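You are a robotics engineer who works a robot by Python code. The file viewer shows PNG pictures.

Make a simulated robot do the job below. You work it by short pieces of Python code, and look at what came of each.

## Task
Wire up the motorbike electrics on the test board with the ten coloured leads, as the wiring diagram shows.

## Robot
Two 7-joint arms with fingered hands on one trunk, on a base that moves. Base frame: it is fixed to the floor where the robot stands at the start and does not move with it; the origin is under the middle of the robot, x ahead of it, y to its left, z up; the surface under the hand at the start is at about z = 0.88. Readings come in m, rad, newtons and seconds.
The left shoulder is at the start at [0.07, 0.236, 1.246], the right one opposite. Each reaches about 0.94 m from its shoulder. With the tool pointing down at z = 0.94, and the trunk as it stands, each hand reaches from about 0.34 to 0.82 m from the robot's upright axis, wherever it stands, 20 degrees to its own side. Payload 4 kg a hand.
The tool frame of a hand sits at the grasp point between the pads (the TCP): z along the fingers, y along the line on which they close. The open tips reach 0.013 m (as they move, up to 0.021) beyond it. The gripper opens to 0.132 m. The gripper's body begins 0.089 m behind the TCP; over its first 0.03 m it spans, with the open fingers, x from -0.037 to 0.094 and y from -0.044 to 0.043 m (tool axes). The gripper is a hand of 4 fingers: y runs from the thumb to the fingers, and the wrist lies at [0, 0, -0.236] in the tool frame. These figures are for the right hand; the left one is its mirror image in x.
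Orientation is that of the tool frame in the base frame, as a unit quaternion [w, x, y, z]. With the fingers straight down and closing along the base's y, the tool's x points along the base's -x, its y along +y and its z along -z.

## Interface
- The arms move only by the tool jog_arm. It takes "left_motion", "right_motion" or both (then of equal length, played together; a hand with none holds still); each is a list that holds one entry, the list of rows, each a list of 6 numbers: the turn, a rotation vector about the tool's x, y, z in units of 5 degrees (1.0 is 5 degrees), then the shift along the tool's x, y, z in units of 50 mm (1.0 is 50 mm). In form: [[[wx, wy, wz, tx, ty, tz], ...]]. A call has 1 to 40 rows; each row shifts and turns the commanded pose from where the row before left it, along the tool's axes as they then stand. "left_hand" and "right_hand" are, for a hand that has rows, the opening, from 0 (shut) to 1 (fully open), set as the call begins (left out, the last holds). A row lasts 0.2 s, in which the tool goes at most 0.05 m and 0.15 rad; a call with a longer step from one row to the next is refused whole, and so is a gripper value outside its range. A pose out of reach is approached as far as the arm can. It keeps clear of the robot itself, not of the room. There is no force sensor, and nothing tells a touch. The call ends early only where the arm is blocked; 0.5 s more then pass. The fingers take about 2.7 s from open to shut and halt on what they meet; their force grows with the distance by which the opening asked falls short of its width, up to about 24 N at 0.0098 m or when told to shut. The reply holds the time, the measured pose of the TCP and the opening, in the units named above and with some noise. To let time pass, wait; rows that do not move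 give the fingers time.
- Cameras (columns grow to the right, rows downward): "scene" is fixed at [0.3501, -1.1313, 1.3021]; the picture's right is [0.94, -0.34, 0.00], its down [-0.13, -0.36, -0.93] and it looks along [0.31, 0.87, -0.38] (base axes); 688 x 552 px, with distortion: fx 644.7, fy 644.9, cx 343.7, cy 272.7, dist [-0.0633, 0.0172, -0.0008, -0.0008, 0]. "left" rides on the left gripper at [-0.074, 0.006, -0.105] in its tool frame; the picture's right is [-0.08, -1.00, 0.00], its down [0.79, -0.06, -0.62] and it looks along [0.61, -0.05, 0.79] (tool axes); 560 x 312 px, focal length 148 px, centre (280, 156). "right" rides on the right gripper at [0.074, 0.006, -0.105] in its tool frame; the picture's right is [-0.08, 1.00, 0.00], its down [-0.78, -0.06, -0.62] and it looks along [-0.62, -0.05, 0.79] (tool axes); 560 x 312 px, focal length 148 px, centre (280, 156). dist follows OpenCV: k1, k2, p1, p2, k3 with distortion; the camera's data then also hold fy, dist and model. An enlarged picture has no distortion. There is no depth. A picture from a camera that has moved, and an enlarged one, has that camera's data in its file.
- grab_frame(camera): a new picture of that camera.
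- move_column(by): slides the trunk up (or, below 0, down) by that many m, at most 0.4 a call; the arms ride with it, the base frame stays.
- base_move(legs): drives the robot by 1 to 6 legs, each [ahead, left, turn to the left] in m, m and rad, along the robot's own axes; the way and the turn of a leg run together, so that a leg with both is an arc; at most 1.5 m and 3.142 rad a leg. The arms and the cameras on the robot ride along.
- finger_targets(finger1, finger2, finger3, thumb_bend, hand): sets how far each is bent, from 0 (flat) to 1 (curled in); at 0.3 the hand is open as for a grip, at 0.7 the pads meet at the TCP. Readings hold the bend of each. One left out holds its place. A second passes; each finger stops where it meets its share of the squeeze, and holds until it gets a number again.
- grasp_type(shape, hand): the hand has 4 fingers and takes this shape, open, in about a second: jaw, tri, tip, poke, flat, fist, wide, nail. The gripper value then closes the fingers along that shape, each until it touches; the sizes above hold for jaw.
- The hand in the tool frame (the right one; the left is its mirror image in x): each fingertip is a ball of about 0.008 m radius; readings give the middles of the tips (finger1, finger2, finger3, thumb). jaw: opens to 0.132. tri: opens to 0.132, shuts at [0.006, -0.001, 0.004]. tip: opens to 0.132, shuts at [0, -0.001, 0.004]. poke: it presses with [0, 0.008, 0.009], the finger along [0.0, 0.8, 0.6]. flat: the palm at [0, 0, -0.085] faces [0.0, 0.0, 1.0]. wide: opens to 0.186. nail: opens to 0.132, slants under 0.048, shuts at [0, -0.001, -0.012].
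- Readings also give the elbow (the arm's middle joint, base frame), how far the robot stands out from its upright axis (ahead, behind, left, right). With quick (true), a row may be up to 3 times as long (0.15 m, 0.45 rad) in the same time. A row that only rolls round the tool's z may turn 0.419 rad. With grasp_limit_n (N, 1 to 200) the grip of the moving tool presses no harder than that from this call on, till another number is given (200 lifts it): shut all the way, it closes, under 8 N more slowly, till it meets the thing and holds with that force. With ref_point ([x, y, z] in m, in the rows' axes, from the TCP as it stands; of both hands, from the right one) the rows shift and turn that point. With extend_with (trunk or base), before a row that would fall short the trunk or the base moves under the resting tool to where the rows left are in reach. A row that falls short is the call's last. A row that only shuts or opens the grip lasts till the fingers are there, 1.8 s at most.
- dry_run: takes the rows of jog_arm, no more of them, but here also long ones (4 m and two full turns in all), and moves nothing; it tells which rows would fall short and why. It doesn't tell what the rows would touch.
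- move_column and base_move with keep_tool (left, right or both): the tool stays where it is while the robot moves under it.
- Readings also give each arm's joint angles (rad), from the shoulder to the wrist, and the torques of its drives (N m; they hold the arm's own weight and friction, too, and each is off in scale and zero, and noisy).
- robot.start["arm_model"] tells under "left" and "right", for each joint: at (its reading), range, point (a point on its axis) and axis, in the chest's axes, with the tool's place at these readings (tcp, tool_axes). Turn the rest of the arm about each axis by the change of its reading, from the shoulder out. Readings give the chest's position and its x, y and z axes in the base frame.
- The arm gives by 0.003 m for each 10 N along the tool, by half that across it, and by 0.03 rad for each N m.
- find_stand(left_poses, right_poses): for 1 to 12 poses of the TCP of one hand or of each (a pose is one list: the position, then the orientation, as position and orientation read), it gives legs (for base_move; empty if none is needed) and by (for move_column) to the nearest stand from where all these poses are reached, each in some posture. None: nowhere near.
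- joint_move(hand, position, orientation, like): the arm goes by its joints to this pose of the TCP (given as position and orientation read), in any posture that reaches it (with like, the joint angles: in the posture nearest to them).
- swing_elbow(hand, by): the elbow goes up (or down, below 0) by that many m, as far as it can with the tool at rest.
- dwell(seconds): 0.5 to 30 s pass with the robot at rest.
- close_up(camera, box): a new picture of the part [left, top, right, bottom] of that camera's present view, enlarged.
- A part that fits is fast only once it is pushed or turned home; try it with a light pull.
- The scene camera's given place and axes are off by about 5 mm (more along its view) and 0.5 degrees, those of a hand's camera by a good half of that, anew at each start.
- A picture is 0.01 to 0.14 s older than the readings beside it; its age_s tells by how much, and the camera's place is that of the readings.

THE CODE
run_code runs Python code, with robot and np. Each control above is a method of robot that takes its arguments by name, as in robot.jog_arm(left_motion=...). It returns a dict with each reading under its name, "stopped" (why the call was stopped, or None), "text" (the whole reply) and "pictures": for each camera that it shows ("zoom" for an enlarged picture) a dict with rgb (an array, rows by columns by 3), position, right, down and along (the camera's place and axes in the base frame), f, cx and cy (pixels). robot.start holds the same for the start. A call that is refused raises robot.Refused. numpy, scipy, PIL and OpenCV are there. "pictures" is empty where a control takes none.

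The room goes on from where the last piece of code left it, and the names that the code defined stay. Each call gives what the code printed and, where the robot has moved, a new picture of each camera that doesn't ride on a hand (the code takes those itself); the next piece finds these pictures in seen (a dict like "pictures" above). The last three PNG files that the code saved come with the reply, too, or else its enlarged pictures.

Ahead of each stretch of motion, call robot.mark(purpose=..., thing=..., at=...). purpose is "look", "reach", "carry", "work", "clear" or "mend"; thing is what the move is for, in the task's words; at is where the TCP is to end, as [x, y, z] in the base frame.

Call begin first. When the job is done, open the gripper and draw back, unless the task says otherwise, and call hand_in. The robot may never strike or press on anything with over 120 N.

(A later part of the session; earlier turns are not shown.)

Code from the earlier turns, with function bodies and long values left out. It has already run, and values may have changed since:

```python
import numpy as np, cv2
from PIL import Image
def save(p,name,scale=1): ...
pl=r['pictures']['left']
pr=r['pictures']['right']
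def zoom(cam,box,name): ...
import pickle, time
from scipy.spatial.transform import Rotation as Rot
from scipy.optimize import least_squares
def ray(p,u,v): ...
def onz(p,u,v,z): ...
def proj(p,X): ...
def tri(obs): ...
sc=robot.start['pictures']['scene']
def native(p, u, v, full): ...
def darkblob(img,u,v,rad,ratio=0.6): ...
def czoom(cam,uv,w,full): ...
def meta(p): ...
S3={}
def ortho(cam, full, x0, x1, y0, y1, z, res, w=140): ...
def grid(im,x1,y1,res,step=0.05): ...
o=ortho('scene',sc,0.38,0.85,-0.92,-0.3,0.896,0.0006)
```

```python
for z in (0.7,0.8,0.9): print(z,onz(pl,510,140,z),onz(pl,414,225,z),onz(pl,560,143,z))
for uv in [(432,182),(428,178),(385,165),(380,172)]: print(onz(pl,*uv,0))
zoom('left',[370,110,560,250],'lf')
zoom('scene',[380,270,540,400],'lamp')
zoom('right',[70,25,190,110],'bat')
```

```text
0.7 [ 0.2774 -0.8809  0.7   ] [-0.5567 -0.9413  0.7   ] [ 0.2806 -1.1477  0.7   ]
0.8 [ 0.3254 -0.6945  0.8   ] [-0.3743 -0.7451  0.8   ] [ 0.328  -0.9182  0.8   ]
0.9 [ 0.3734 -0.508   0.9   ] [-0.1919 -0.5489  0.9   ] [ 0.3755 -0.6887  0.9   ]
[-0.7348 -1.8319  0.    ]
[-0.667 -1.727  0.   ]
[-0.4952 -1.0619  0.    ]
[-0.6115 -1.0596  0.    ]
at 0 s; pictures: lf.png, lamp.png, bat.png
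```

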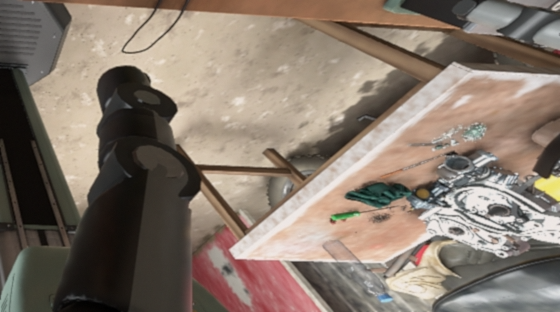

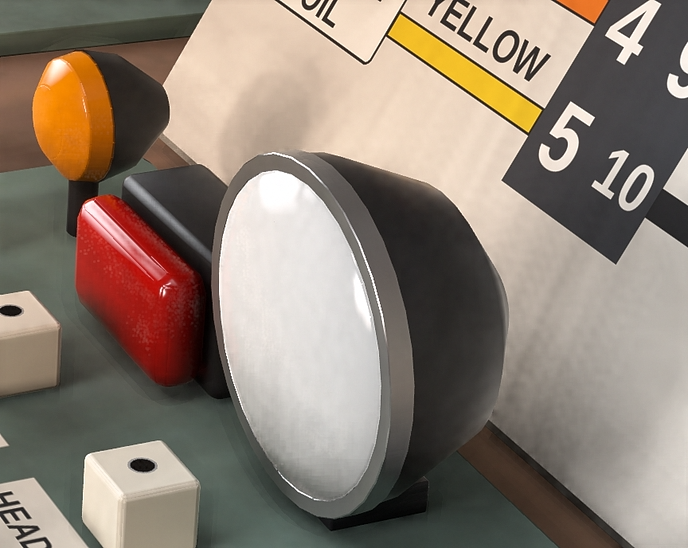

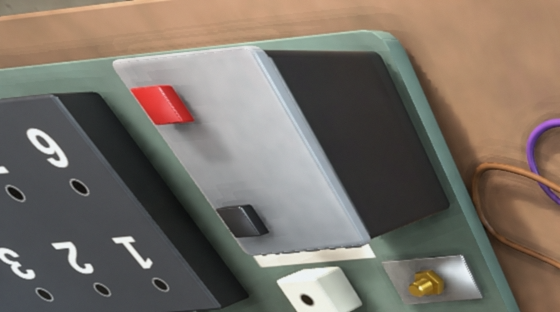

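```python
AM=robot.start['arm_model']
class Arm:
    def __init__(s,h):
        m=AM[h]; s.h=h; s.q0=np.array(m['at']); s.rng=np.array(m['range']); s.p=np.array(m['point']); s.a=np.array(m['axis']); s.a/=np.linalg.norm(s.a,axis=1)[:,None]
        s.tcp=np.array(m['tcp']); U,_,V=np.linalg.svd(np.array(m['tool_axes']).T); s.R0=U@V
        s.K=[np.array([[0,-a[2],a[1]],[a[2],0,-a[0]],[-a[1],a[0],0]]) for a in s.a]; s.K2=[k@k for k in s.K]
    def fk(s,q,jac=False):
        R=np.eye(3);t=np.zeros(3);P=[];A=[]
        for i in range(7):
            P.append(R@s.p[i]+t);A.append(R@s.a[i])
            d=q[i]-s.q0[i]; Ri=np.eye(3)+np.sin(d)*s.K[i]+(1-np.cos(d))*s.K2[i]
            t=R@(s.p[i]-Ri@s.p[i])+t; R=R@Ri
        p=R@s.tcp+t; Rt=R@s.R0
        if not jac: return p,Rt,np.array(P)
        P=np.array(P);A=np.array(A)
        return p,Rt,P,np.vstack([np.cross(A,p-P).T,A.T])
ARM={h:Arm(h) for h in ('left','right')}
for h in ARM:
    p,R,P=ARM[h].fk(np.array(robot.start[h+'_joint angles']))
    print(p+robot.start['chest position'],R,P, np.linalg.norm(np.diff(P,axis=0),axis=1))
zoom('scene',[275,222,315,254],'p1')
zoom('scene',[185,235,225,267],'p2')
zoom('right',[275,62,335,112],'p3')
```

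```text
[0.4954 0.2699 1.2181] [[-1.     -0.0019  0.0055]
 [-0.0019  1.      0.0017]
 [-0.0055  0.0017 -1.    ]] [[0.0656 0.1618 0.0006]
 [0.0656 0.235  0.0006]
 [0.1064 0.2918 0.0779]
 [0.2263 0.405  0.2593]
 [0.4472 0.2297 0.263 ]
 [0.4899 0.269  0.21  ]
 [0.4901 0.2691 0.155 ]] [0.0732 0.1042 0.2451 0.282  0.0785 0.055 ]
[ 0.5356 -0.1509  1.1282] [[-1.      0.0008  0.0063]
 [ 0.0008  1.     -0.001 ]
 [-0.0063 -0.001  -1.    ]] [[ 0.0656 -0.1627  0.0005]
 [ 0.0656 -0.236   0.0004]
 [ 0.139  -0.2815  0.0587]
 [ 0.3277 -0.3617  0.1931]
 [ 0.4908 -0.1318  0.1855]
 [ 0.5298 -0.1511  0.1201]
 [ 0.5302 -0.1512  0.0651]] [0.0733 0.1042 0.2452 0.282  0.0786 0.055 ]
at 0 s; pictures: p1.png, p2.png, p3.png
```

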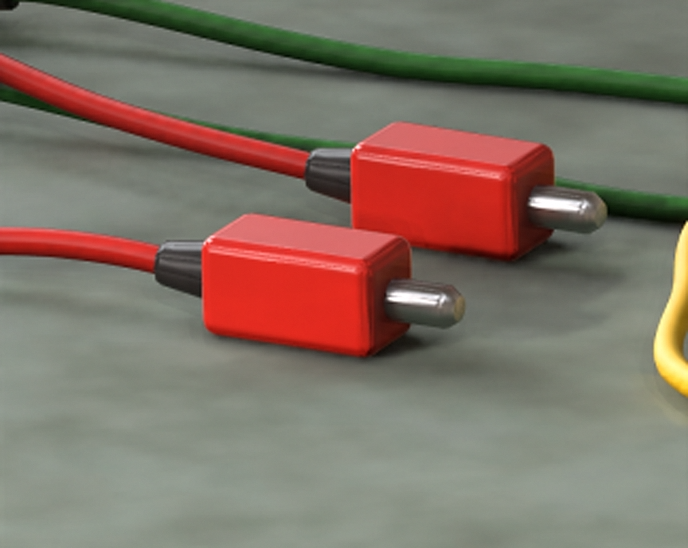

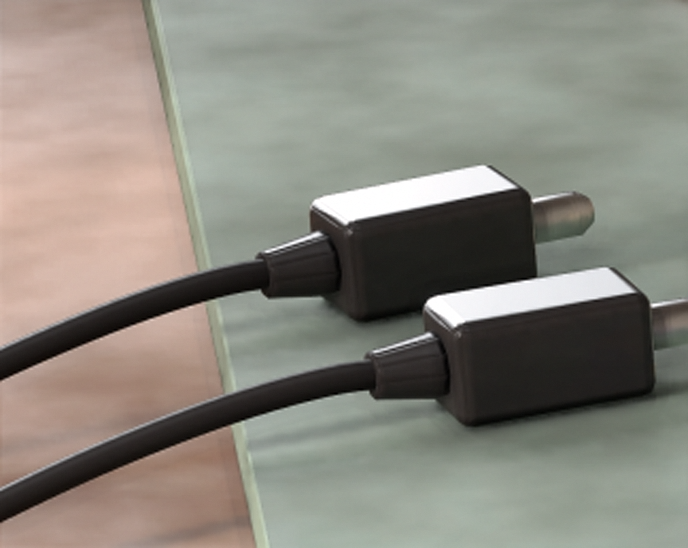

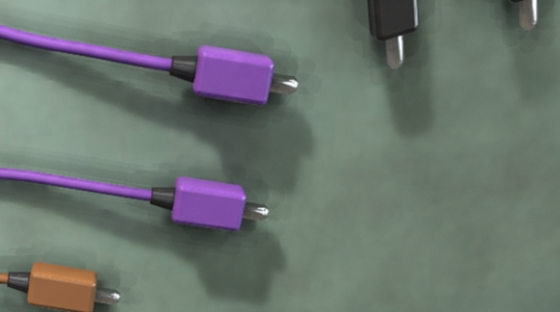

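```python
from scipy.spatial import ConvexHull
from scipy.ndimage import map_coordinates
DIM=dict(L=0.024,W=0.014,r=0.0012,pl=0.010,pr=0.0024,bl=0.008,br0=0.0038,br1=0.0027)
def sph_dirs(n=60):
    i=np.arange(n)+.5; ph=np.arccos(1-2*i/n); th=np.pi*(1+5**.5)*i
    return np.vstack([np.stack([np.cos(th)*np.sin(ph),np.sin(th)*np.sin(ph),np.cos(ph)],1),np.eye(3),-np.eye(3)])
SD=sph_dirs()
def circ(x,r,n=20):
    a=np.arange(n)*2*np.pi/n; return np.stack([np.full(n,x),r*np.cos(a),r*np.sin(a)],1)
def parts(D=None):
    D=D or DIM; L,W,r=D['L'],D['W'],D['r']   # plug frame: x to the pin, y across (pinch), z up as it lies
    cs=np.array([[a*(L/2-r),b*(W/2-r),c*(W/2-r)] for a in(-1,1) for b in(-1,1) for c in(-1,1)])
    body=(cs[:,None]+r*SD[None]).reshape(-1,3)
    pin=np.vstack([circ(L/2,D['pr']),circ(L/2+D['pl']-0.002,D['pr']),circ(L/2+D['pl'],D['pr']*0.5)])
    boot=np.vstack([circ(-L/2,D['br0']),circ(-L/2-D['bl'],D['br1'])])
    return body,pin,boot
def hull(p,X):
    uv=proj(p,X); h=ConvexHull(uv).vertices; return uv[h],h
def overlay(p,c,R,D=None,scale=1,crop=None):
    im=cv2.resize(p['rgb'],None,fx=scale,fy=scale,interpolation=cv2.INTER_CUBIC)
    for X,col in zip(parts(D),[(0,255,255),(255,255,0),(255,0,255)]):
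        uv,_=hull(p,X@R.T+c); uv=(uv+.5)*scale-.5
        cv2.polylines(im,[np.round(uv*16).astype(np.int32)],True,col,1,cv2.LINE_AA,4)
    if crop:
        q=(proj(p,c)[0]+.5)*scale; im=cv2.getRectSubPix(im,(crop,crop),(float(q[0]),float(q[1])))
    return im
def feat(p,mode):
    im=cv2.GaussianBlur(p['rgb'].astype(np.float32),(0,0),0.8)
    lg=np.log(im+12); m=lg.mean(2,keepdims=True)
    wl={'c':0.35,'i':1.0}[mode]
    return np.concatenate([(lg-m)*1.0,m*wl*1.7],2)
def samples(p,c,R,D,step=4,occ=None,usepin=True):
    P=parts(D); H=[hull(p,X@R.T+c) for X in P]
    toward=(np.array(p['position'])-c)@R[:,0]
    out=[]
    for k in ((0,1) if usepin else (0,)):
        uv,idx=H[k]; n=len(uv); cen=uv.mean(0)
        seg=np.linalg.norm(np.roll(uv,-1,0)-uv,axis=1); cum=np.r_[0,np.cumsum(seg)]
        for s in np.arange(0,cum[-1],step if k==0 else step*0.6):
            i=np.searchsorted(cum,s,'right')-1; t=(s-cum[i])/seg[i]; j=(i+1)%n
            q=uv[i]*(1-t)+uv[j]*t; d=(uv[j]-uv[i])/seg[i]; nn=np.array([d[1],-d[0]])
            if nn@(q-cen)<0: nn=-nn
            inside=lambda m,marg: cv2.pointPolygonTest(H[m][0].astype(np.float32),(float(q[0]),float(q[1])),True)>-marg
            if k==0 and (inside(1,2) or inside(2,2)): continue
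            if k==1 and toward<D['L']/2 and inside(0,2): continue
            if k==1 and (P[1][idx[i],0]*(1-t)+P[1][idx[j],0]*t)<D['L']/2+0.001: continue
            if occ is not None and occ(q,(P[k][idx[i]]*(1-t)+P[k][idx[j]]*t)@R.T+c): continue
            out.append((k,idx[i],idx[j],t,q,nn))
    return out
def search(F,q,nn,rad):
    s=np.arange(-rad-1.5,rad+1.6,0.5); pts=q[:,None]+s[None,:,None]*nn[:,None]
    V=np.stack([map_coordinates(F[...,c],[pts[...,1],pts[...,0]],order=1,mode='nearest') for c in range(F.shape[2])],-1)
    g=np.linalg.norm(V[:,6:]-V[:,:-6],axis=2); ss=s[3:-3]
    gw=g*np.exp(-0.5*(ss/(rad*0.9))**2)
    i=np.clip(gw.argmax(1),1,len(ss)-2); r_=np.arange(len(q))
    a,b,c=g[r_,i-1],g[r_,i],g[r_,i+1]; den=a-2*b+c
    dl=np.where(den<-1e-6,0.5*(a-c)/np.minimum(den,-1e-6),0).clip(-1,1)
    return ss[i]+dl*0.5,b
def fitplug(views,c,R,mode='c',rads=(12,8,5,3,3),prior=(0.01,0.01,0.01,0.5,0.5,0.5),dims=(),offs=0.0,occ=None,usepin=True,D0=None):
    # views: pictures; offs: sigma of a shift of each further camera
    D=dict(D0 or DIM); c0,R0=c.copy(),R.copy(); Fs=[feat(p,mode) for p in views]; nv=len(views)
    x=np.r_[np.zeros(6),[D[k] for k in dims],np.zeros(3*(nv-1))]
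    def unpack(x):
        Dd=dict(D); Dd.update({k:x[6+i] for i,k in enumerate(dims)})
        O=[np.zeros(3)]+[x[6+len(dims)+3*i:9+len(dims)+3*i] for i in range(nv-1)]
        return c0+R0@x[:3],R0@Rot.from_rotvec(x[3:6]).as_matrix(),Dd,O
    for rad in rads:
        c,R,Dd,O=unpack(x); M=[]
        for vi,(p,F) in enumerate(zip(views,Fs)):
            S=samples(p,c+O[vi],R,Dd,occ=(None if occ is None else (lambda q,X,p=p:occ(p,X))),usepin=usepin)
            if not S: M.append(None); continue
            q=np.array([s[4] for s in S]); nn=np.array([s[5] for s in S])
            d,g=search(F,q,nn,rad); w=np.clip(g/0.25,0,1)*(g>0.06)
            n0=len(parts(Dd)[0]); I=np.array([s[1]+n0*s[0] for s in S]); J=np.array([s[2]+n0*s[0] for s in S]); T=np.array([s[3] for s in S])[:,None]
            M.append((I,J,T,q+nn*d[:,None],nn,w))
        def res(x):
            c,R,Dd,O=unpack(x); P=np.vstack(parts(Dd)[:2]); out=[]
            for vi,p in enumerate(views):
                if M[vi] is None: continue
                I,J,T,tq,nn,w=M[vi]
                uv=proj(p,P[I]@R.T+c+O[vi])*(1-T)+proj(p,P[J]@R.T+c+O[vi])*T
                e=((uv-tq)*nn).sum(1); s=max(0.8,rad/4)
                out.append(w*np.sign(e)*s*np.sqrt(np.log1p((e/s)**2)))
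            out.append(x[:6]/np.array(prior)*2); out.append(x[6+len(dims):]/max(offs,1e-6)*2)
            return np.concatenate(out)
        x=least_squares(res,x,x_scale=np.r_[[1e-3]*3,[0.05]*3,[1e-3]*(len(x)-6)],max_nfev=20).x
    c,R,Dd,O=unpack(x); r=res(x)
    return c,R,Dd,O,np.sqrt(np.mean(r**2))
def Rz(deg): return Rot.from_euler('z',deg,degrees=True).as_matrix()
def zoomat(cam,X,w=None):
    full=robot.grab_frame(camera=cam)['pictures'][cam]
    return czoom(cam,proj(full,X)[0],w or (114 if cam=='scene' else 93),full)
def sheet(ims,name,cols=4):
    h=max(i.shape[0] for i in ims); w=max(i.shape[1] for i in ims)
    ims=[np.pad(i,((0,h-i.shape[0]),(0,w-i.shape[1]),(0,0))) for i in ims]
    while len(ims)%cols: ims.append(np.zeros_like(ims[0]))
    Image.fromarray(np.vstack([np.hstack(ims[i:i+cols]) for i in range(0,len(ims),cols)])).save(name)
ims=[]
for c,a in [([0.652,-0.018,0.897],-45),([0.52,-0.114,0.897],80),([0.56,-0.123,0.897],80)]:
    c=np.array(c); V=[zoomat('right',c),zoomat('scene',c),zoomat('left',c)]
    ims+=[overlay(p,c,Rz(a),scale=3,crop=400) for p in V]
sheet(ims,'t.png',3)
```

```text
at 0 s; pictures: t.png
```

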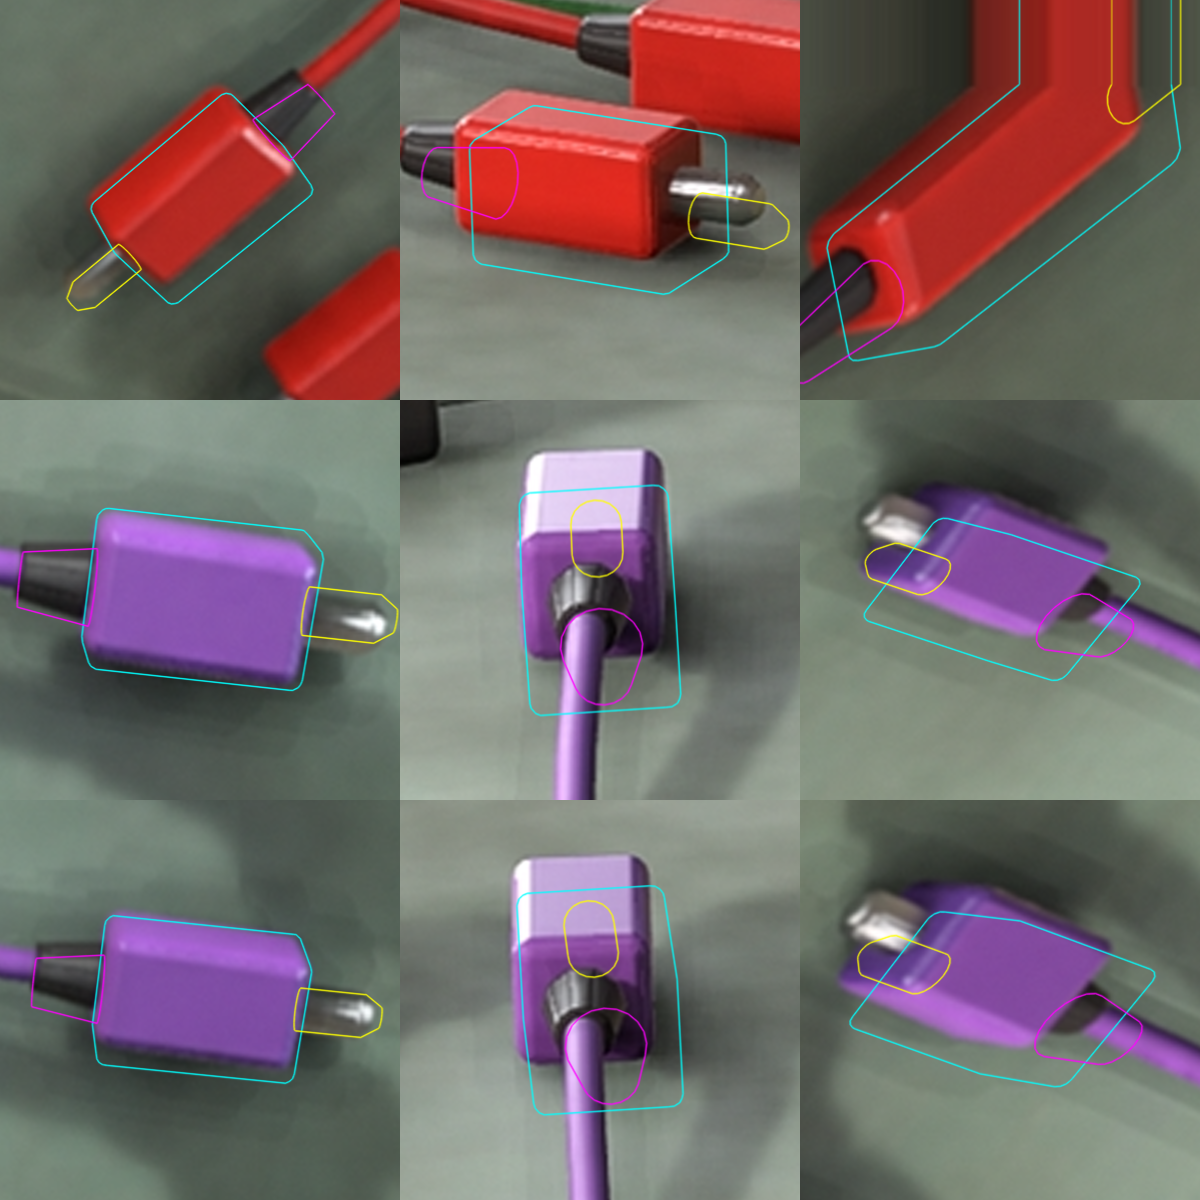

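```python
ims=[]
for c,a,cams in [([0.651,-0.019,0.902],-45,('right','scene')),([0.52,-0.113,0.902],80,('right','scene','left')),([0.56,-0.122,0.902],80,('right','scene','left'))]:
    c=np.array(c); V=[zoomat(k,c) for k in cams]
    c1,R1,D1,O,e=fitplug(V,c,Rz(a),dims=('L','W','pl','r'),offs=0.004)
    print(c1,Rot.from_matrix(R1).as_euler('ZYX',degrees=True),{k:round(v,4) for k,v in D1.items()},O,e)
    ims+=[overlay(p,c1+o,R1,D1,scale=3,crop=400) for p,o in zip(V,O)]
sheet(ims,'t.png',3)
```

```text
[ 0.6479 -0.0207  0.9001] [-48.573  -10.7389   9.3999] {'L': np.float64(0.0246), 'W': np.float64(0.0137), 'r': np.float64(0.0028), 'pl': np.float64(0.0184), 'pr': 0.0024, 'bl': 0.008, 'br0': 0.0038, 'br1': 0.0027} [array([0., 0., 0.]), array([0.0012, 0.0001, 0.0019])] 0.6429130908476187
[ 0.5195 -0.1145  0.8997] [77.5165 -0.2891  1.1555] {'L': np.float64(0.0241), 'W': np.float64(0.0128), 'r': np.float64(0.0021), 'pl': np.float64(0.0087), 'pr': 0.0024, 'bl': 0.008, 'br0': 0.0038, 'br1': 0.0027} [array([0., 0., 0.]), array([0.0002, 0.0008, 0.0019]), array([ 0.0001,  0.0026, -0.0025])] 0.41835615325931363
[ 0.5589 -0.123   0.897 ] [77.5654  0.0778  1.0024] {'L': np.float64(0.0243), 'W': np.float64(0.0129), 'r': np.float64(0.0022), 'pl': np.float64(0.0047), 'pr': 0.0024, 'bl': 0.008, 'br0': 0.0038, 'br1': 0.0027} [array([0., 0., 0.]), array([-0.    ,  0.0016,  0.0037]), array([ 0.0045,  0.0034, -0.0036])] 0.46058605196325086
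at 0 s; pictures: t.png
```

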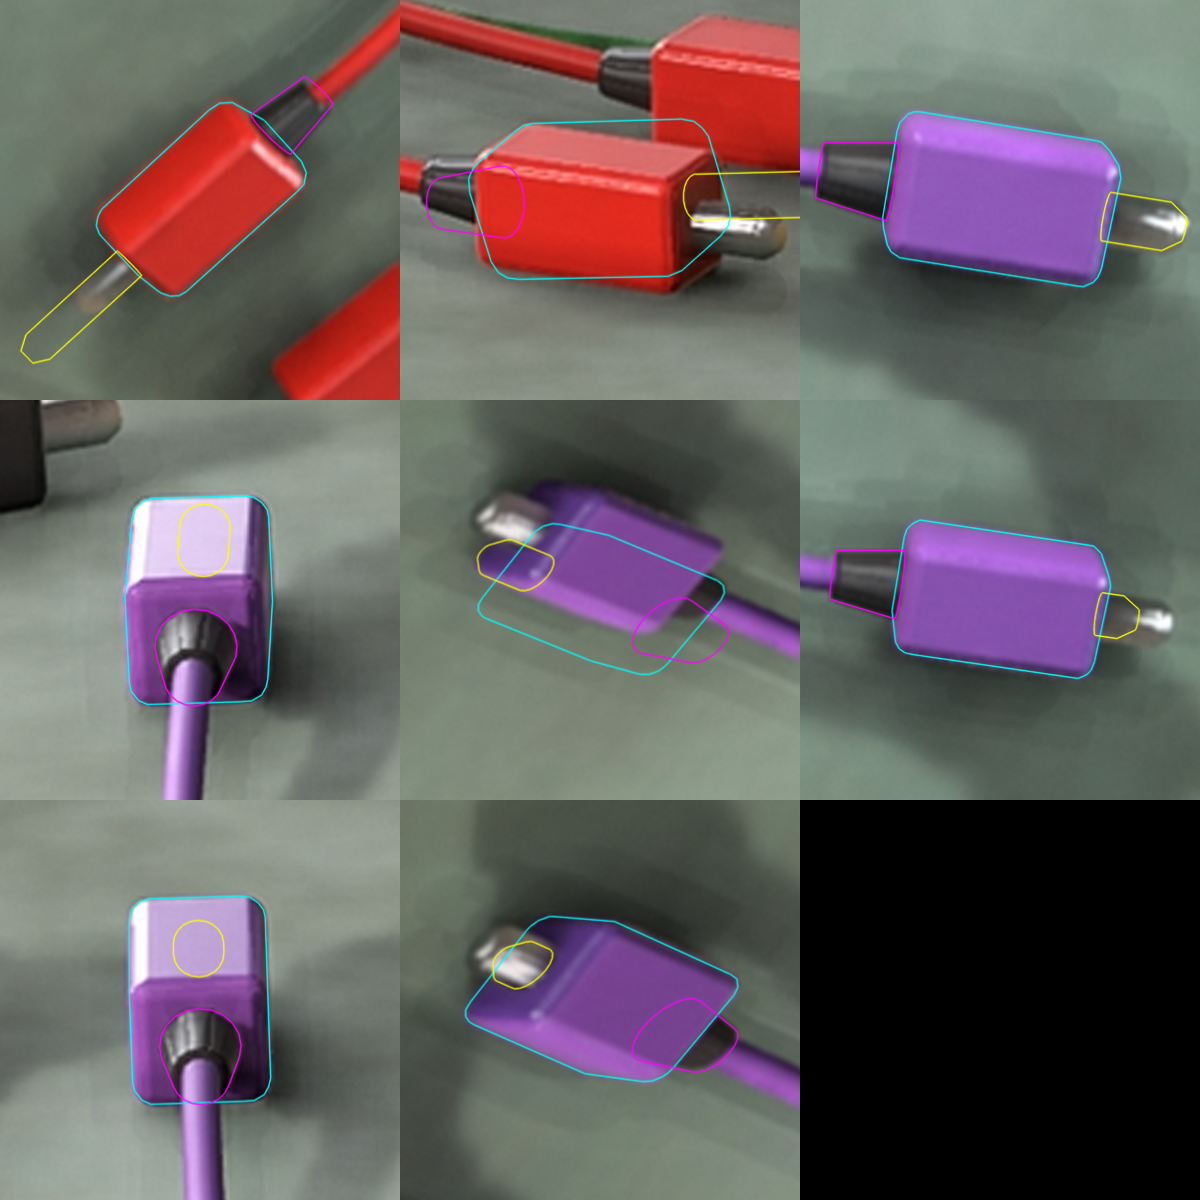

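```python
DIM.update(L=0.024,W=0.013,r=0.0016,pl=0.0095)
def coarse(p,c,R,mode,rng=30,occ=None):
    F=feat(p,mode); S=[s for s in samples(p,c,R,DIM,step=3,occ=(None if occ is None else (lambda q,X:occ(p,X)))) if s[0]==0]
    q=np.array([s[4] for s in S]); nn=np.array([s[5] for s in S])
    F=cv2.GaussianBlur(F,(0,0),1.2)
    gx=cv2.Sobel(F,cv2.CV_32F,1,0,ksize=3)/8; gy=cv2.Sobel(F,cv2.CV_32F,0,1,ksize=3)/8
    H,W=F.shape[:2]; sh=np.arange(-rng,rng+1); sc_=np.zeros((len(sh),len(sh)))
    for (u,v),n in zip(np.round(q).astype(int),nn):
        uu=np.clip(u+sh,0,W-1); vv=np.clip(v+sh,0,H-1)
        g=np.linalg.norm(gx[np.ix_(vv,uu)]*n[0]+gy[np.ix_(vv,uu)]*n[1],axis=2); sc_+=np.minimum(g,0.08)
    i,j=np.unravel_index(sc_.argmax(),sc_.shape)
    return proj(p,c)[0]+[sh[j],sh[i]]
PG={'black':[((0.503,-0.065),8),((0.496,-0.026),10)],'purple':[((0.52,-0.113),78),((0.56,-0.122),78)],
'brown':[((0.586,-0.176),80),((0.625,-0.186),80)],'red':[((0.651,-0.019),-47),((0.679,0.011),-47)],
'green':[((0.604,0.096),146),((0.630,0.126),146)],'pink':[((0.528,0.226),116),((0.564,0.243),116)],
'white':[((0.748,-0.112),-92),((0.788,-0.117),-92)],'blue':[((0.795,-0.182),-128),((0.827,-0.207),-128)],
'yellow':[((0.782,0.122),62),((0.816,0.101),62)],'orange':[((0.785,0.215),-92),((0.825,0.213),-92)]}
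PL={}; ims=[]
for col,L_ in PG.items():
    for i,(xy,a) in enumerate(L_):
        c=np.r_[xy,0.901]; mode='i' if col in('black','white') else 'c'
        p=zoomat('scene',c); uv=coarse(p,c,Rz(a),mode,18); c=onz(p,*uv,0.901)
        c1,R1,D1,O,e=fitplug([p],c,Rz(a),mode,rads=(5,3,3),prior=(.01,.01,.0001,.01,.01,.3))
        PL[col,i]=(c1,Rot.from_matrix(R1).as_euler('ZYX',degrees=True)[0]); print(col,i,c1,round(PL[col,i][1],1),round(e,2))
        ims.append(overlay(p,c1,R1,scale=2,crop=240))
sheet(ims,'t.png',5)
```

```text
black 0 [ 0.5008 -0.0627  0.901 ] 6.2 0.56
black 1 [ 0.4944 -0.0343  0.901 ] 7.7 0.69
purple 0 [ 0.52   -0.1121  0.901 ] 77.8 0.54
purple 1 [ 0.5588 -0.1219  0.901 ] 77.1 0.49
brown 0 [ 0.5841 -0.1766  0.901 ] 75.8 0.61
brown 1 [ 0.6223 -0.1876  0.901 ] 75.1 0.59
red 0 [ 0.6491 -0.0205  0.901 ] -48.2 0.63
red 1 [0.6764 0.0077 0.901 ] -48.1 0.75
green 0 [0.6038 0.0934 0.901 ] 145.1 0.58
green 1 [0.6221 0.1067 0.901 ] 149.0 0.5
pink 0 [0.5291 0.2262 0.901 ] 116.7 0.4
pink 1 [0.5647 0.2444 0.901 ] 112.3 0.57
white 0 [ 0.745  -0.1169  0.901 ] -94.8 0.73
white 1 [ 0.7841 -0.1235  0.901 ] -96.5 0.76
blue 0 [ 0.7908 -0.1888  0.901 ] -125.6 0.63
blue 1 [ 0.8222 -0.2135  0.901 ] -125.9 0.65
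yellow 0 [0.775  0.1042 0.901 ] 64.8 0.55
yellow 1 [0.8072 0.0829 0.901 ] 57.5 0.6
orange 0 [0.7794 0.2012 0.901 ] -93.8 0.54
orange 1 [0.8189 0.1978 0.901 ] -93.5 0.58
at 0 s; pictures: t.png
```

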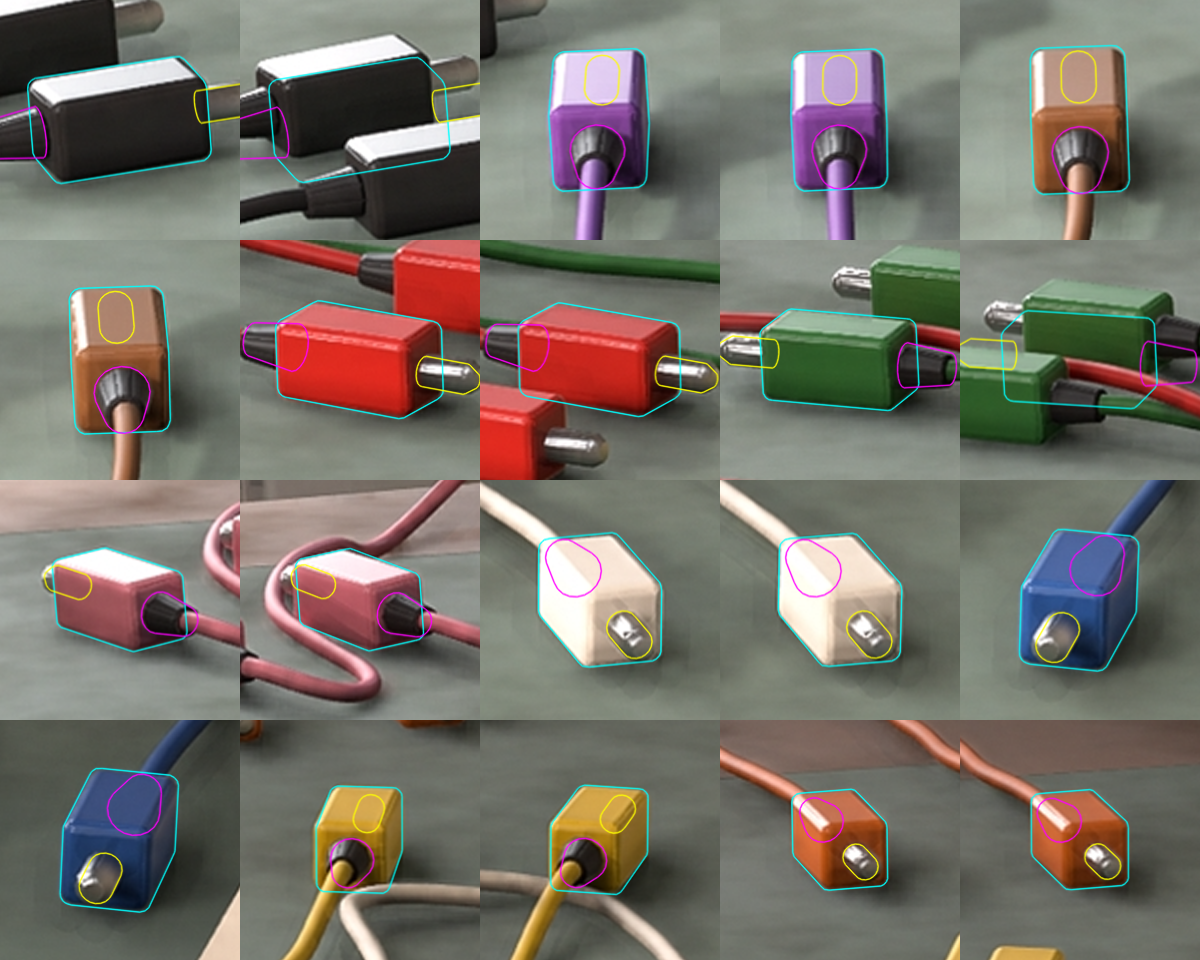

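```python
PL['black',1]=(np.array([0.494,-0.024,0.901]),8.0); PL['green',1]=(np.array([0.627,0.126,0.901]),146.0)
def quatR(q): return Rot.from_quat([q[1],q[2],q[3],q[0]]).as_matrix()
def Rquat(R):
    q=Rot.from_matrix(R).as_quat(); return [float(q[3]),float(q[0]),float(q[1]),float(q[2])]
def pose(r,h): return np.array(r[h+'_position']),quatR(r[h+'_orientation'])
r=robot.grab_frame(camera='right'); print(r.keys()); print(r['text'])
def intool(p,P,R):
    q=dict(p); q['position']=R.T@(p['position']-P)
    for k in('right','down','along'): q[k]=R.T@p[k]
    return q
P,R=pose(robot.start,'right'); pt=intool(r['pictures']['right'],P,R); print(meta(pt))
def onx(p,u,v,x):
    o,d=ray(p,u,v); return o+d*(x-o[0])/d[0]
for n,uv,x in [('th j1',(175,185),.0095),('th j2',(182,154),.0095),('th tip',(194,150),0),('f j1',(400,144),.0325),('f j2',(381,114),.0325),('f tip',(370,114),.023)]:
    print(n,onx(pt,*uv,x))
print(proj(pt,np.array(robot.start['right_fingertips'])))
for i in range(5):
    r=robot.grab_frame(camera='right'); print(r['pictures']['right']['position'],r['pictures']['right']['along'],r.get('right_position'))
zoom('right',[130,120,290,290],'f1');zoom('right',[310,90,470,290],'f2')
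```

```text
dict_keys(['stopped', 'text', 'taken', 'pictures'])
taken
{'position': array([ 0.0739,  0.006 , -0.1064]), 'right': array([-0.0781,  0.997 , -0.0004]), 'down': array([-0.7845, -0.0616, -0.617 ]), 'along': array([-0.6153, -0.0479,  0.787 ]), 'f': 147.8, 'cx': 280.0, 'cy': 156.0, 'age_s': 0.112}
th j1 [ 0.0095 -0.0634 -0.0462]
th j2 [ 0.0095 -0.0765 -0.0137]
th tip [ 0.     -0.08    0.0052]
f j1 [ 0.0325  0.0576 -0.05  ]
f j2 [ 0.0325  0.0665 -0.017 ]
f tip [0.023  0.0727 0.005 ]
[[370.829  113.8804]
 [363.7298 138.6289]
 [357.163  159.3049]
 [198.4887 149.8396]]
[ 0.4647 -0.1441  1.2315] [ 0.6137 -0.0495 -0.7881] None
[ 0.4647 -0.1441  1.2315] [ 0.6137 -0.0495 -0.7881] None
[ 0.4647 -0.1441  1.2315] [ 0.6137 -0.0495 -0.7881] None
[ 0.4647 -0.1441  1.2315] [ 0.6137 -0.0495 -0.7881] None
[ 0.4647 -0.1441  1.2315] [ 0.6137 -0.0495 -0.7881] None
at 0 s; pictures: f1.png, f2.png
```

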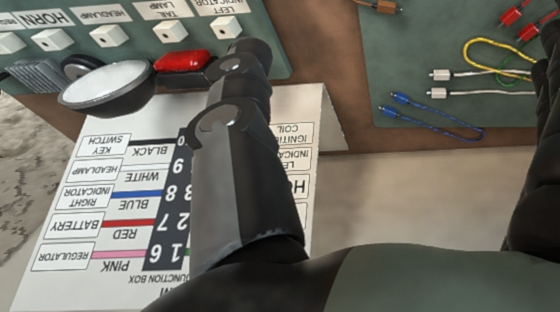

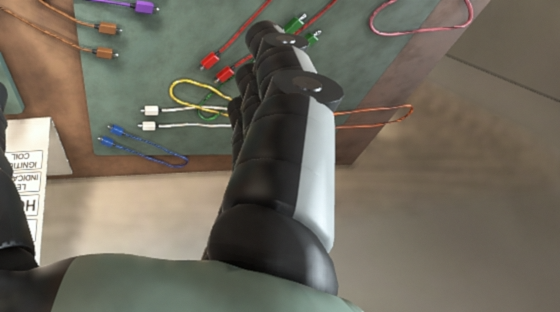

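```python
def rotvec(R):
    c=np.clip((np.trace(R)-1)/2,-1,1); a=np.arccos(c); v=np.array([R[2,1]-R[1,2],R[0,2]-R[2,0],R[1,0]-R[0,1]])
    if a<1e-6: return v/2
    if a>3.1: return Rot.from_matrix(R).as_rotvec()
    return v*a/(2*np.sin(a))
def tochest(P,R,base):  # base: x,y,heading(rad),chest z
    B=Rz(np.degrees(base[2])); return B.T@(P-np.array([base[0],base[1],base[3]])),B.T@R
def ik(h,P,R,q,it=40,marg=0.05,ns=0.15):
    A=ARM[h]; lo=A.rng[:,0]+marg; hi=A.rng[:,1]-marg; mid=(lo+hi)/2; half=(hi-lo)/2; q=np.clip(q,lo,hi)
    for k in range(it):
        p,Rt,_,J=A.fk(q,True); e=np.r_[P-p,0.3*rotvec(R@Rt.T)]; J=J.copy(); J[3:]*=0.3
        err=np.linalg.norm(e)
        if err<3e-4 and k>=min(it-1,3): return q,err
        if err>0.15: e*=0.15/err
        free=np.ones(7,bool)
        for _ in range(3):
            Jf=J*free; Ji=Jf.T@np.linalg.inv(Jf@Jf.T+(1e-4+0.02*min(err,0.15)**2*10)*np.eye(6))
            g=-((q-mid)/half)**5*ns*(k<it-8)*free
            dq=Ji@e+(g-Ji@(Jf@g))
            bad=((q+dq<lo)&(q<=lo+1e-6))|((q+dq>hi)&(q>=hi-1e-6))
            if not bad.any(): break
            free&=~bad
        q=np.clip(q+dq,lo,hi)
    p,Rt,_=A.fk(q); return q,np.linalg.norm(np.r_[P-p,0.3*rotvec(R@Rt.T)])
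def margin(h,q): r=ARM[h].rng; return np.min(np.minimum(q-r[:,0],r[:,1]-q))
SG={'right':1,'left':-1}
def Rpick(h,yaw,th):   # fingers point towards the pin, th from vertical, camera on top
    a=Rz(yaw)[:,0]; t=np.radians(th); z=np.array([0,0,-np.cos(t)])+a*np.sin(t); cam=a*np.cos(t)+np.array([0,0,np.sin(t)])
    x=cam*SG[h]; return np.stack([x,np.cross(z,x),z],1)
def Rins(h,lean,th):   # wrist leans towards azimuth lean by th, camera on the low side
    a=Rz(lean)[:,0]; t=np.radians(th); z=np.array([0,0,-np.cos(t)])-a*np.sin(t); cam=a*np.cos(t)-np.array([0,0,np.sin(t)])
    x=cam*SG[h]; return np.stack([x,np.cross(z,x),z],1)
rng_=np.random.default_rng(0)
def seeds(h):
    out=[]
    for b in ([1.2,0.5,-1.0,1.4,-0.5,0.3],[2.2,0.45,-1.96,1.65,-1.2,0.5]):
        for q7 in(-2,0,2): out.append(np.r_[b,q7])
    return out
def bestik(h,P,R,base):
    Pc,Rc=tochest(P,R,base); best=(-1,None)
    for s in seeds(h):
        q,e=ik(h,Pc,Rc,s,it=35)
        if e<1e-3:
            for _ in range(3): 
                q2,e2=ik(h,Pc,Rc,q,it=12,ns=0.4)
                if e2<1e-3 and margin(h,q2)>margin(h,q): q=q2
            if margin(h,q)>best[0]: best=(margin(h,q),q)
    return best
import os; print(os.cpu_count())
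t=time.time()
for h in ('right',):
  for cz in (1.245,1.42):
    print(h,cz,'rows yaw; cols plug y - shoulder y')
    for yaw in range(-150,181,30):
        print(yaw,[round(bestik(h,np.array([0.62,-0.236+dy,0.9]),Rpick(h,yaw,50),(0,0,0,cz))[0],2) for dy in(-0.4,-0.2,0,0.2,0.4,0.6)])
print(time.time()-t)
```

```text
2
right 1.245 rows yaw; cols plug y - shoulder y
-150 [-1, -1, -1, -1, -1, -1]
-120 [-1, -1, -1, -1, -1, -1]
-90 [np.float64(0.42), -1, -1, -1, -1, -1]
-60 [np.float64(0.74), np.float64(0.27), np.float64(0.07), -1, -1, -1]
-30 [np.float64(0.82), np.float64(0.63), np.float64(0.38), np.float64(0.14), -1, -1]
0 [np.float64(0.54), np.float64(0.45), np.float64(0.48), np.float64(0.61), np.float64(0.29), -1]
30 [np.float64(0.64), np.float64(0.5), np.float64(0.4), np.float64(0.58), np.float64(0.48), -1]
60 [-1, np.float64(0.71), np.float64(0.56), np.float64(0.46), np.float64(0.52), np.float64(0.05)]
90 [-1, np.float64(0.19), np.float64(0.67), np.float64(0.64), np.float64(0.55), -1]
120 [-1, -1, -1, np.float64(0.33), -1, -1]
150 [-1, -1, -1, -1, -1, -1]
180 [-1, -1, -1, -1, -1, -1]
right 1.42 rows yaw; cols plug y - shoulder y
-150 [-1, -1, -1, -1, -1, -1]
-120 [-1, -1, -1, -1, -1, -1]
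-90 [np.float64(0.27), np.float64(0.4), np.float64(0.34), -1, -1, -1]
-60 [np.float64(0.84), np.float64(0.54), np.float64(0.41), np.float64(0.11), -1, -1]
-30 [np.float64(0.89), np.float64(0.79), np.float64(0.76), np.float64(0.44), -1, -1]
0 [np.float64(0.8), np.float64(0.77), np.float64(0.85), np.float64(0.65), np.float64(0.17), -1]
30 [-1, np.float64(0.75), np.float64(0.86), np.float64(0.77), np.float64(0.45), -1]
60 [-1, np.float64(0.55), np.float64(0.82), np.float64(0.81), np.float64(0.52), -1]
90 [-1, -1, np.float64(0.47), np.float64(0.75), np.float64(0.22), -1]
120 [-1, -1, -1, -1, -1, -1]
150 [-1, -1, -1, -1, -1, -1]
180 [-1, -1, -1, -1, -1, -1]
4.7843122482299805
at 0 s; pictures: none, as the robot has not moved
```

```python
SOCK={k:S3[k].copy() for k in S3}
SOCK['BAT']=np.array([0.4817,-0.4560,0.9194]); SOCK['KEY']=np.array([0.4821,-0.7566,0.9186])
def chain(pts,rs,n=4):
    out=[]
    for i in range(len(pts)-1):
        for t in np.linspace(0,1,n,endpoint=False): out.append(np.r_[np.array(pts[i])*(1-t)+np.array(pts[i+1])*t,rs[i]*(1-t)+rs[i+1]*t])
    out.append(np.r_[pts[-1],rs[-1]]); return out
def handmodel(h,half=0.0175):
    S=[]
    for s in(1,-1):
        S+=chain([(0,s*.034,-.089),(0,s*(.040+(half-.0175)*.45),-.043),(0,s*(.033+(half-.0175)*.75),-.011),(0,s*half-.001,.006)],[.012,.011,.0105,.008])
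    for x in(.023,-.023):
        S+=chain([(x,.033,-.089),(x,.068,-.06),(x,.089,-.033),(x,.103,-.013)],[.011,.0105,.0095,.008])
    S+=chain([(0,0,-.12),(0,0,-.17),(0,0,-.25)],[.046,.04,.05],3)
    S+=chain([(.04,.006,-.112),(.07,.006,-.112)],[.005,.005],3)
    S+=[np.r_[.074,y,-.103,.011] for y in(-.006,.018)]+[np.r_[.084,y,-.117,.011] for y in(-.006,.018)]
    S=np.array(S); S[:,0]*=SG[h]; return S
def boxd(P,c,hs,R=None):
    Q=P-c
    if R is not None: Q=Q@R
    d=np.abs(Q)-hs; return np.linalg.norm(np.maximum(d,0),axis=1)+np.minimum(d.max(1),0)
def B(x0,x1,y0,y1,z0,z1): return (np.array([x0+x1,y0+y1,z0+z1])/2,np.abs(np.array([x1-x0,y1-y0,z1-z0]))/2,None)
FIX={'bench':B(.415,.97,-.95,.37,.7,.881),'board':B(.435,.737,-.86,-.35,.8,.897),'jb':B(.449,.553,-.70,-.512,.8,.919),
'bat':B(.447,.516,-.412,-.363,.8,.975),'stud':B(.547,.557,-.397,-.387,.8,.92),'head':B(.672,.735,-.627,-.527,.8,.997),'tail':B(.67,.72,-.515,-.458,.8,.937),
'li':B(.672,.72,-.43,-.385,.8,.968),'ri':B(.672,.72,-.835,-.79,.8,.968),'horn':B(.665,.735,-.697,-.627,.8,.913),'reg':B(.667,.73,-.765,-.71,.8,.922),
'coil':B(.52,.585,-.855,-.79,.8,.945),'key':B(.455,.51,-.855,-.79,.8,.945)}
FIX['diag']=(np.array([.752+.07+.005,-.53,.88+.135]),np.array([.006,.225,.155]),Rot.from_euler('y',27,degrees=True).as_matrix())
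for k in SOCK:
    if not k.isdigit(): FIX['s'+k]=B(SOCK[k][0]-.011,SOCK[k][0]+.011,SOCK[k][1]-.011,SOCK[k][1]+.011,.8,.919)
def plugd(P,s):
    d=np.linalg.norm(P[:,:2]-s[:2],axis=1)
    def cyl(r,top): a=d-r; b=P[:,2]-top; return np.hypot(np.maximum(a,0),np.maximum(b,0))+np.minimum(np.maximum(a,b),0)
    return np.minimum(cyl(.0085,s[2]+.024),cyl(.0035,s[2]+.036))
def arch(a,b,L=0.38):
    d=np.linalg.norm(b-a); t=np.linspace(0,1,30)[:,None]
    for hh in np.arange(0.05,0.4,0.005):
        up=np.array([0,0,hh]); C=(1-t)**3*a+3*(1-t)**2*t*(a+up)+3*(1-t)*t*t*(b+up)+t**3*b
        if np.linalg.norm(np.diff(C,axis=0),axis=1).sum()>L: break
    return C+[0,0,0.032]
LEAD={'brown':('TAIL','2'),'purple':('3','HORN'),'orange':('LIND','4'),'yellow':('5','COIL'),'white':('HEAD','9'),'green':('EARTH','1'),'red':('BAT','7'),'pink':('6','REG'),'blue':('8','RIND'),'black':('10','KEY')}
ARCH={c:arch(SOCK[a],SOCK[b]) for c,(a,b) in LEAD.items()}
def clearance(h,P,R,plugged,half=0.0185,skip=()):
    S=handmodel(h,half); W=S[:,:3]@R.T+P; best=(1,None)
    for k,(c,hs,Rb) in FIX.items():
        if k in skip: continue
        d=(boxd(W,c,hs,Rb)-S[:,3]).min()
        if k in('jb',) or k[0]=='s' : d+=0.006
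        if d<best[0]: best=(d,k)
    for k in plugged:
        d=(plugd(W,SOCK[k])-S[:,3]).min()
        if d<best[0]: best=(d,'p'+k)
    return best
def soft(h,P,R,leads,half=0.0185):
    S=handmodel(h,half); W=S[:,:3]@R.T+P; tot=0
    for c in leads:
        C=ARCH[c]; d=np.linalg.norm(C[:,None]-W[None],axis=2)-S[:,3]-0.004
        hgt=C[:,2]-0.94
        tot+=np.max(np.maximum(-d.min(1),0)/np.maximum(hgt,0.03))
    return tot
def inspose(h,k,lean,th=42,grip=0.014):
    R=Rins(h,lean,th); return SOCK[k]+[0,0,grip]-R[:,2]*0.006+Rz(lean)[:,0]*0.003,R
def table(order):
    done=[]
    for c in order:
        plugged=[s for d in done for s in LEAD[d]]
        for h,k in zip(('left','right'),LEAD[c]):
            row=[]
            for l in range(75,241,15):
                P,R=inspose(h,k,l*-SG[h]); cl,w=clearance(h,P,R,plugged); row.append('%4d/%-3.1f'%(round(cl*1000),soft(h,P,R,done)))
            print('%-7s%s %-6s'%(c,h[0],k),' '.join(row))
        done.append(c)
print(' '*15,' '.join('%-8d'%l for l in range(75,241,15)))
table(['brown','purple','orange','yellow','white','red','green','pink','blue','black'])
```

```text
75       90       105      120      135      150      165      180      195      210      225      240     
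brown  l TAIL     -2/0.0   -1/0.0    2/0.0    8/0.0  -12/0.0  -15/0.0   13/0.0   13/0.0    4/0.0  -20/0.0  -37/0.0  -38/0.0
brown  r 2        11/0.0   12/0.0   12/0.0   12/0.0   12/0.0   12/0.0   12/0.0   12/0.0   12/0.0   11/0.0   12/0.0   10/0.0
purple l 3        11/0.0   12/0.0   12/0.0    4/0.0   -5/0.1  -11/0.3  -11/0.2   -5/0.0    2/0.0    8/0.0   12/0.0   12/0.0
purple r HORN    -12/0.0   10/0.0    9/0.0   10/0.0   10/0.0    8/0.0   12/0.0   13/0.0    4/0.0  -21/0.0  -37/0.2  -38/0.2
orange l LIND    -13/0.0   -6/0.0    0/0.0    6/0.0   12/0.0   -5/0.0  -22/0.0  -22/0.0    9/0.2    3/0.0  -13/0.1  -13/0.2
orange r 4        11/0.0   12/0.0   12/0.0   12/0.0   12/0.0    9/0.0    2/0.0   -5/0.0  -11/0.3  -11/0.5   -5/0.1    4/0.2
yellow l 5        11/0.9   11/1.0   12/0.5    4/0.2   -5/0.1  -10/0.3  -10/0.2   -5/0.0   -5/0.0   -2/0.0    6/0.0    8/0.0
yellow r COIL    -19/0.0  -12/0.0   -3/0.0   -7/0.0  -11/0.0  -11/0.0  -11/0.0  -11/0.0   -6/0.0    1/0.0    9/0.0    0/0.0
white  l HEAD    -21/0.3  -11/0.7   -7/0.8   -9/0.5  -12/0.7   -4/0.3    8/0.6    8/0.9    5/1.0   -1/0.8    1/0.6   -8/0.4
white  r 9        -4/0.3    2/0.1    6/0.0   10/0.0   12/0.0   12/0.0   12/0.0   11/0.0   11/0.0    7/0.0    8/0.2   -3/0.0
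red    l BAT     -12/0.0   -6/0.0  -12/0.0  -16/0.0  -16/0.0  -16/0.0  -15/0.0   -7/0.0    4/0.0   11/0.0    3/0.0   11/0.0
red    r 7        -4/0.9    2/0.5    6/0.2   10/0.2   10/0.0   12/0.0   12/0.0   12/0.0   11/0.0   12/0.0   12/0.0   12/0.0
green  l EARTH   -33/0.0  -23/0.0  -13/0.1   -5/0.1  -10/0.1   -5/0.3   -6/0.2   -7/0.4   -7/0.3    5/0.2    6/0.1   -1/0.3
green  r 1         5/0.8    1/1.4    3/1.2    3/0.6   -4/0.4  -10/0.6  -10/0.4   -9/0.3    1/0.3    5/0.1   -6/0.4  -18/0.5
pink   l 6       -20/0.3  -20/0.4  -17/0.4   10/0.1   12/0.0    9/0.0    2/0.0   -5/0.1  -11/0.2  -10/0.5   -4/0.3   -4/0.0
pink   r REG     -16/0.0   -4/0.2    1/0.1    1/0.1   -7/0.2   -6/0.3    6/0.5   12/0.4    8/0.4    5/0.5   -2/0.8    7/0.6
blue   l 8        -4/0.8    1/0.7    6/0.2    4/0.2   -5/0.2  -10/0.3  -10/0.2   -5/0.0  -10/0.2  -10/0.3   -4/0.3   -4/0.0
blue   r RIND    -14/0.0  -17/0.0  -16/0.0  -16/0.0   -4/0.1  -10/0.2   -5/0.1    7/0.2    7/0.4    2/0.4   -1/0.4   -2/0.4
black  l 10       -4/1.6    1/1.0    6/0.3    4/0.2   -5/0.2  -11/0.3  -11/0.2   -5/0.0   -4/0.0   -2/0.0    3/0.1  -13/0.1
black  r KEY      -2/0.0    4/0.0   -2/0.0   -6/0.0  -10/0.0  -10/0.0  -10/0.0  -10/0.0   -6/0.0   -4/0.0    2/0.2   -9/0.2
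at 0 s; pictures: none, as the robot has not moved
```

```python
COLS=list(LEAD); KEYS=list(SOCK); LEANS=np.arange(70,231,5)
def precompute(th=42):
    T={}
    for h in('left','right'):
        S=handmodel(h,0.0185)
        for k in KEYS:
            fx=[];pl_=[];so=[]
            for l in LEANS:
                P,R=inspose(h,k,l*-SG[h],th); W=S[:,:3]@R.T+P
                fx.append(clearance(h,P,R,[])[0]); pl_.append([(plugd(W,SOCK[j])-S[:,3]).min() if j!=k else 1 for j in KEYS]); so.append([soft(h,P,R,[c]) for c in COLS])
            T[h,k]=(np.array(fx),np.array(pl_),np.array(so))
    return T
T=precompute()
def stepcost(c,done,T):
    pi=[KEYS.index(s) for d in done for s in LEAD[d]]; ci=[COLS.index(d) for d in done]; best=None
    for sw in(0,1):
      ks=LEAD[c][::-1] if sw else LEAD[c]
      for first in(0,1):
        tot=1.5*sw; det=[]
        for i,(h,k) in enumerate(zip(('left','right'),ks)):
            fx,pl_,so=T[h,k]; idx=pi+([KEYS.index(ks[1-i])] if first!=i else [])
            cl=np.minimum(fx,pl_[:,idx].min(1)) if idx else fx
            s=so[:,ci].sum(1) if ci else 0*fx
            if first!=i: s=s+so[:,COLS.index(c)]
            cost=(np.maximum(0.008-cl,0)/0.005)**2+2*s+0.3*((LEANS-155)/60)**4
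            j=cost.argmin(); tot+=cost[j]; det.append((h[0],k,int(LEANS[j]),round(cl[j]*1000),round(float(s[j]),1)))
        if best is None or tot<best[0]: best=(tot,det,'LR'[first])
    return best
PRE={'purple':['brown'],'white':['yellow'],'green':['red','white','yellow']}
def plan_order(T,done0=()):
    from functools import lru_cache
    @lru_cache(None)
    def f(done):
        if len(done)==10: return (0,())
        best=None
        for c in COLS:
            if c in done or any(p not in done for p in PRE.get(c,[])): continue
            s=stepcost(c,done,T); r=f(done|{c})
            if best is None or s[0]+r[0]<best[0]: best=(s[0]+r[0],((c,round(s[0],2),s[2],s[1]),)+r[1])
        return best
    r=f(frozenset(done0)); print(r[0])
    for x in r[1]: print(x)
plan_order(T); plan_order(T,('brown',))
for uv in [(350/2,190/2),(310/2,20/2)]: print('wall foot',onz(pl,*uv,0))
```

```text
6.320598483619899
('orange', np.float64(0.0), 'L', [('l', 'LIND', 140, 11, 0.0), ('r', '4', 155, 10, 0.0)])
('yellow', np.float64(0.65), 'R', [('l', '5', 115, 7, 0.0), ('r', 'COIL', 225, 9, 0.0)])
('white', np.float64(0.16), 'L', [('l', 'HEAD', 165, 8, 0.1), ('r', '9', 155, 12, 0.0)])
('brown', np.float64(0.0), 'L', [('l', 'TAIL', 165, 13, 0.0), ('r', '2', 160, 12, 0.0)])
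('purple', np.float64(1.15), 'R', [('l', '3', 110, 10, 0.0), ('r', 'HORN', 155, 7, 0.5)])
('red', np.float64(0.14), 'L', [('l', 'BAT', 205, 9, 0.0), ('r', '7', 155, 12, 0.0)])
('green', np.float64(1.72), 'R', [('l', 'EARTH', 220, 8, 0.2), ('r', '1', 210, 5, 0.1)])
('blue', np.float64(0.31), 'L', [('l', '8', 115, 7, 0.0), ('r', 'RIND', 190, 7, 0.1)])
('pink', np.float64(0.69), 'L', [('l', '6', 150, 9, 0.0), ('r', 'REG', 185, 13, 0.3)])
('black', np.float64(1.5), 'L', [('l', 'KEY', 135, 10, 0.0), ('r', '10', 150, 9, 0.0)])
6.342546524901707
('purple', np.float64(0.09), 'R', [('l', '3', 110, 10, 0.0), ('r', 'HORN', 155, 8, 0.0)])
('yellow', np.float64(0.56), 'R', [('l', '5', 155, 12, 0.0), ('r', 'COIL', 225, 9, 0.0)])
('orange', np.float64(0.09), 'L', [('l', 'LIND', 140, 11, 0.0), ('r', '4', 115, 7, 0.0)])
('white', np.float64(1.23), 'L', [('l', 'HEAD', 165, 8, 0.6), ('r', '9', 155, 12, 0.0)])
('red', np.float64(0.14), 'L', [('l', 'BAT', 205, 9, 0.0), ('r', '7', 155, 12, 0.0)])
('green', np.float64(1.72), 'R', [('l', 'EARTH', 220, 8, 0.2), ('r', '1', 210, 5, 0.1)])
('blue', np.float64(0.31), 'L', [('l', '8', 115, 7, 0.0), ('r', 'RIND', 190, 7, 0.1)])
('pink', np.float64(0.69), 'L', [('l', '6', 150, 9, 0.0), ('r', 'REG', 185, 13, 0.3)])
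('black', np.float64(1.5), 'L', [('l', 'KEY', 135, 10, 0.0), ('r', '10', 150, 9, 0.0)])
wall foot [0.1367 1.1448 0.    ]
wall foot [ 0.6649  1.0847 -0.    ]
at 0 s; pictures: none, as the robot has not moved
```

```python
from scipy.ndimage import gaussian_filter1d
R0H={h:Rpick(h,0,0) for h in('left','right')}
def RS(h,s): return Rot.from_euler('ZYX',[s[3],-s[4],s[5]],degrees=True).as_matrix()@R0H[h]
def toS(h,P,R,near):
    e=Rot.from_matrix(R@R0H[h].T).as_euler('ZYX',degrees=True)
    return np.r_[P,e[0]+360*np.round((near-e[0])/360),-e[1],e[2]]
assert np.allclose(RS('left',[0,0,0,70,48,0]),Rpick('left',70,48)) and np.allclose(RS('right',[0,0,0,-160,-42,0]),Rins('right',-160,42))
def qseed(h,psi,heading=0):
    q7=-2.0+np.radians(-SG[h]*(psi-heading))
    return np.array([1.6,0.5,-1.4,1.4,-0.8,0.4,np.clip(q7,-2.9,2.9)]),q7
def iks(h,s,base,q=None):
    Pc,Rc=tochest(np.array(s[:3]),RS(h,s),base); sd,q7=qseed(h,s[3],np.degrees(base[2])); best=(-1,None)
    for q0 in ([q] if q is not None else [sd,np.r_[0.9,0.4,-0.6,1.3,-0.3,0,sd[6]]]):
        q1,e=ik(h,Pc,Rc,q0,it=35)
        if e<1e-3:
            for _ in range(2):
                q2,e2=ik(h,Pc,Rc,q1,it=12,ns=0.4)
                if e2<1e-3 and margin(h,q2)>margin(h,q1): q1=q2
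            if abs(q1[6]-q7)<2.4 and margin(h,q1)>best[0]: best=(margin(h,q1),q1)
    return best
def standsearch(poses,xs=(0.0,),ys=np.arange(-0.6,0.41,0.1),hs=(0,),zs=(1.40,),top=6):
    out=[]
    for x in xs:
      for y in ys:
        for hd in hs:
          for z in zs:
            m=[]
            for h,s in poses:
                m.append(round(float(iks(h,s,(x,y,np.radians(hd),z))[0]),2))
                if m[-1]<0: break
            if min(m)>0: out.append((min(m),round(x,2),round(y,2),hd,z,m))
    out.sort(reverse=True)
    for o in out[:top]: print(o)
    if not out: print('none')
    return out
def pickS(h,c,yaw,th=48,roll=3,up=0.003,back=0.002,tipz=0.0065):
    s=np.r_[0,0,0,yaw,th,-roll*SG[h]]; R=RS(h,s)
    s[:3]=c+[0,0,up]-Rz(yaw)[:,0]*back-R@[0,-0.001,tipz]; return s
def insS(h,k,lean,th=42):
    P,R=inspose(h,k,lean,th); return np.r_[P,lean,-th,0]
s=pickS('right',*PL['brown',1]); print(RS('right',s)[:,1], RS('left',pickS('left',*PL['brown',1]))[:,1])
t=time.time()
I=[('left',insS('left','TAIL',165)),('right',insS('right','2',-160))]
for psi in(76,-284):
    print(psi); standsearch([('left',pickS('left',PL['brown',0][0],76)),('right',pickS('right',PL['brown',1][0],psi))]+I,xs=(0,0.06),ys=np.arange(-0.6,-0.1,0.05),hs=(0,15,30),zs=(1.33,1.43))
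print(time.time()-t)
```

```text
[ 0.9551 -0.2942  0.035 ] [-0.9751  0.219   0.035 ]
76
none
-284
none
2.4643394947052
at 0 s; pictures: none, as the robot has not moved
```

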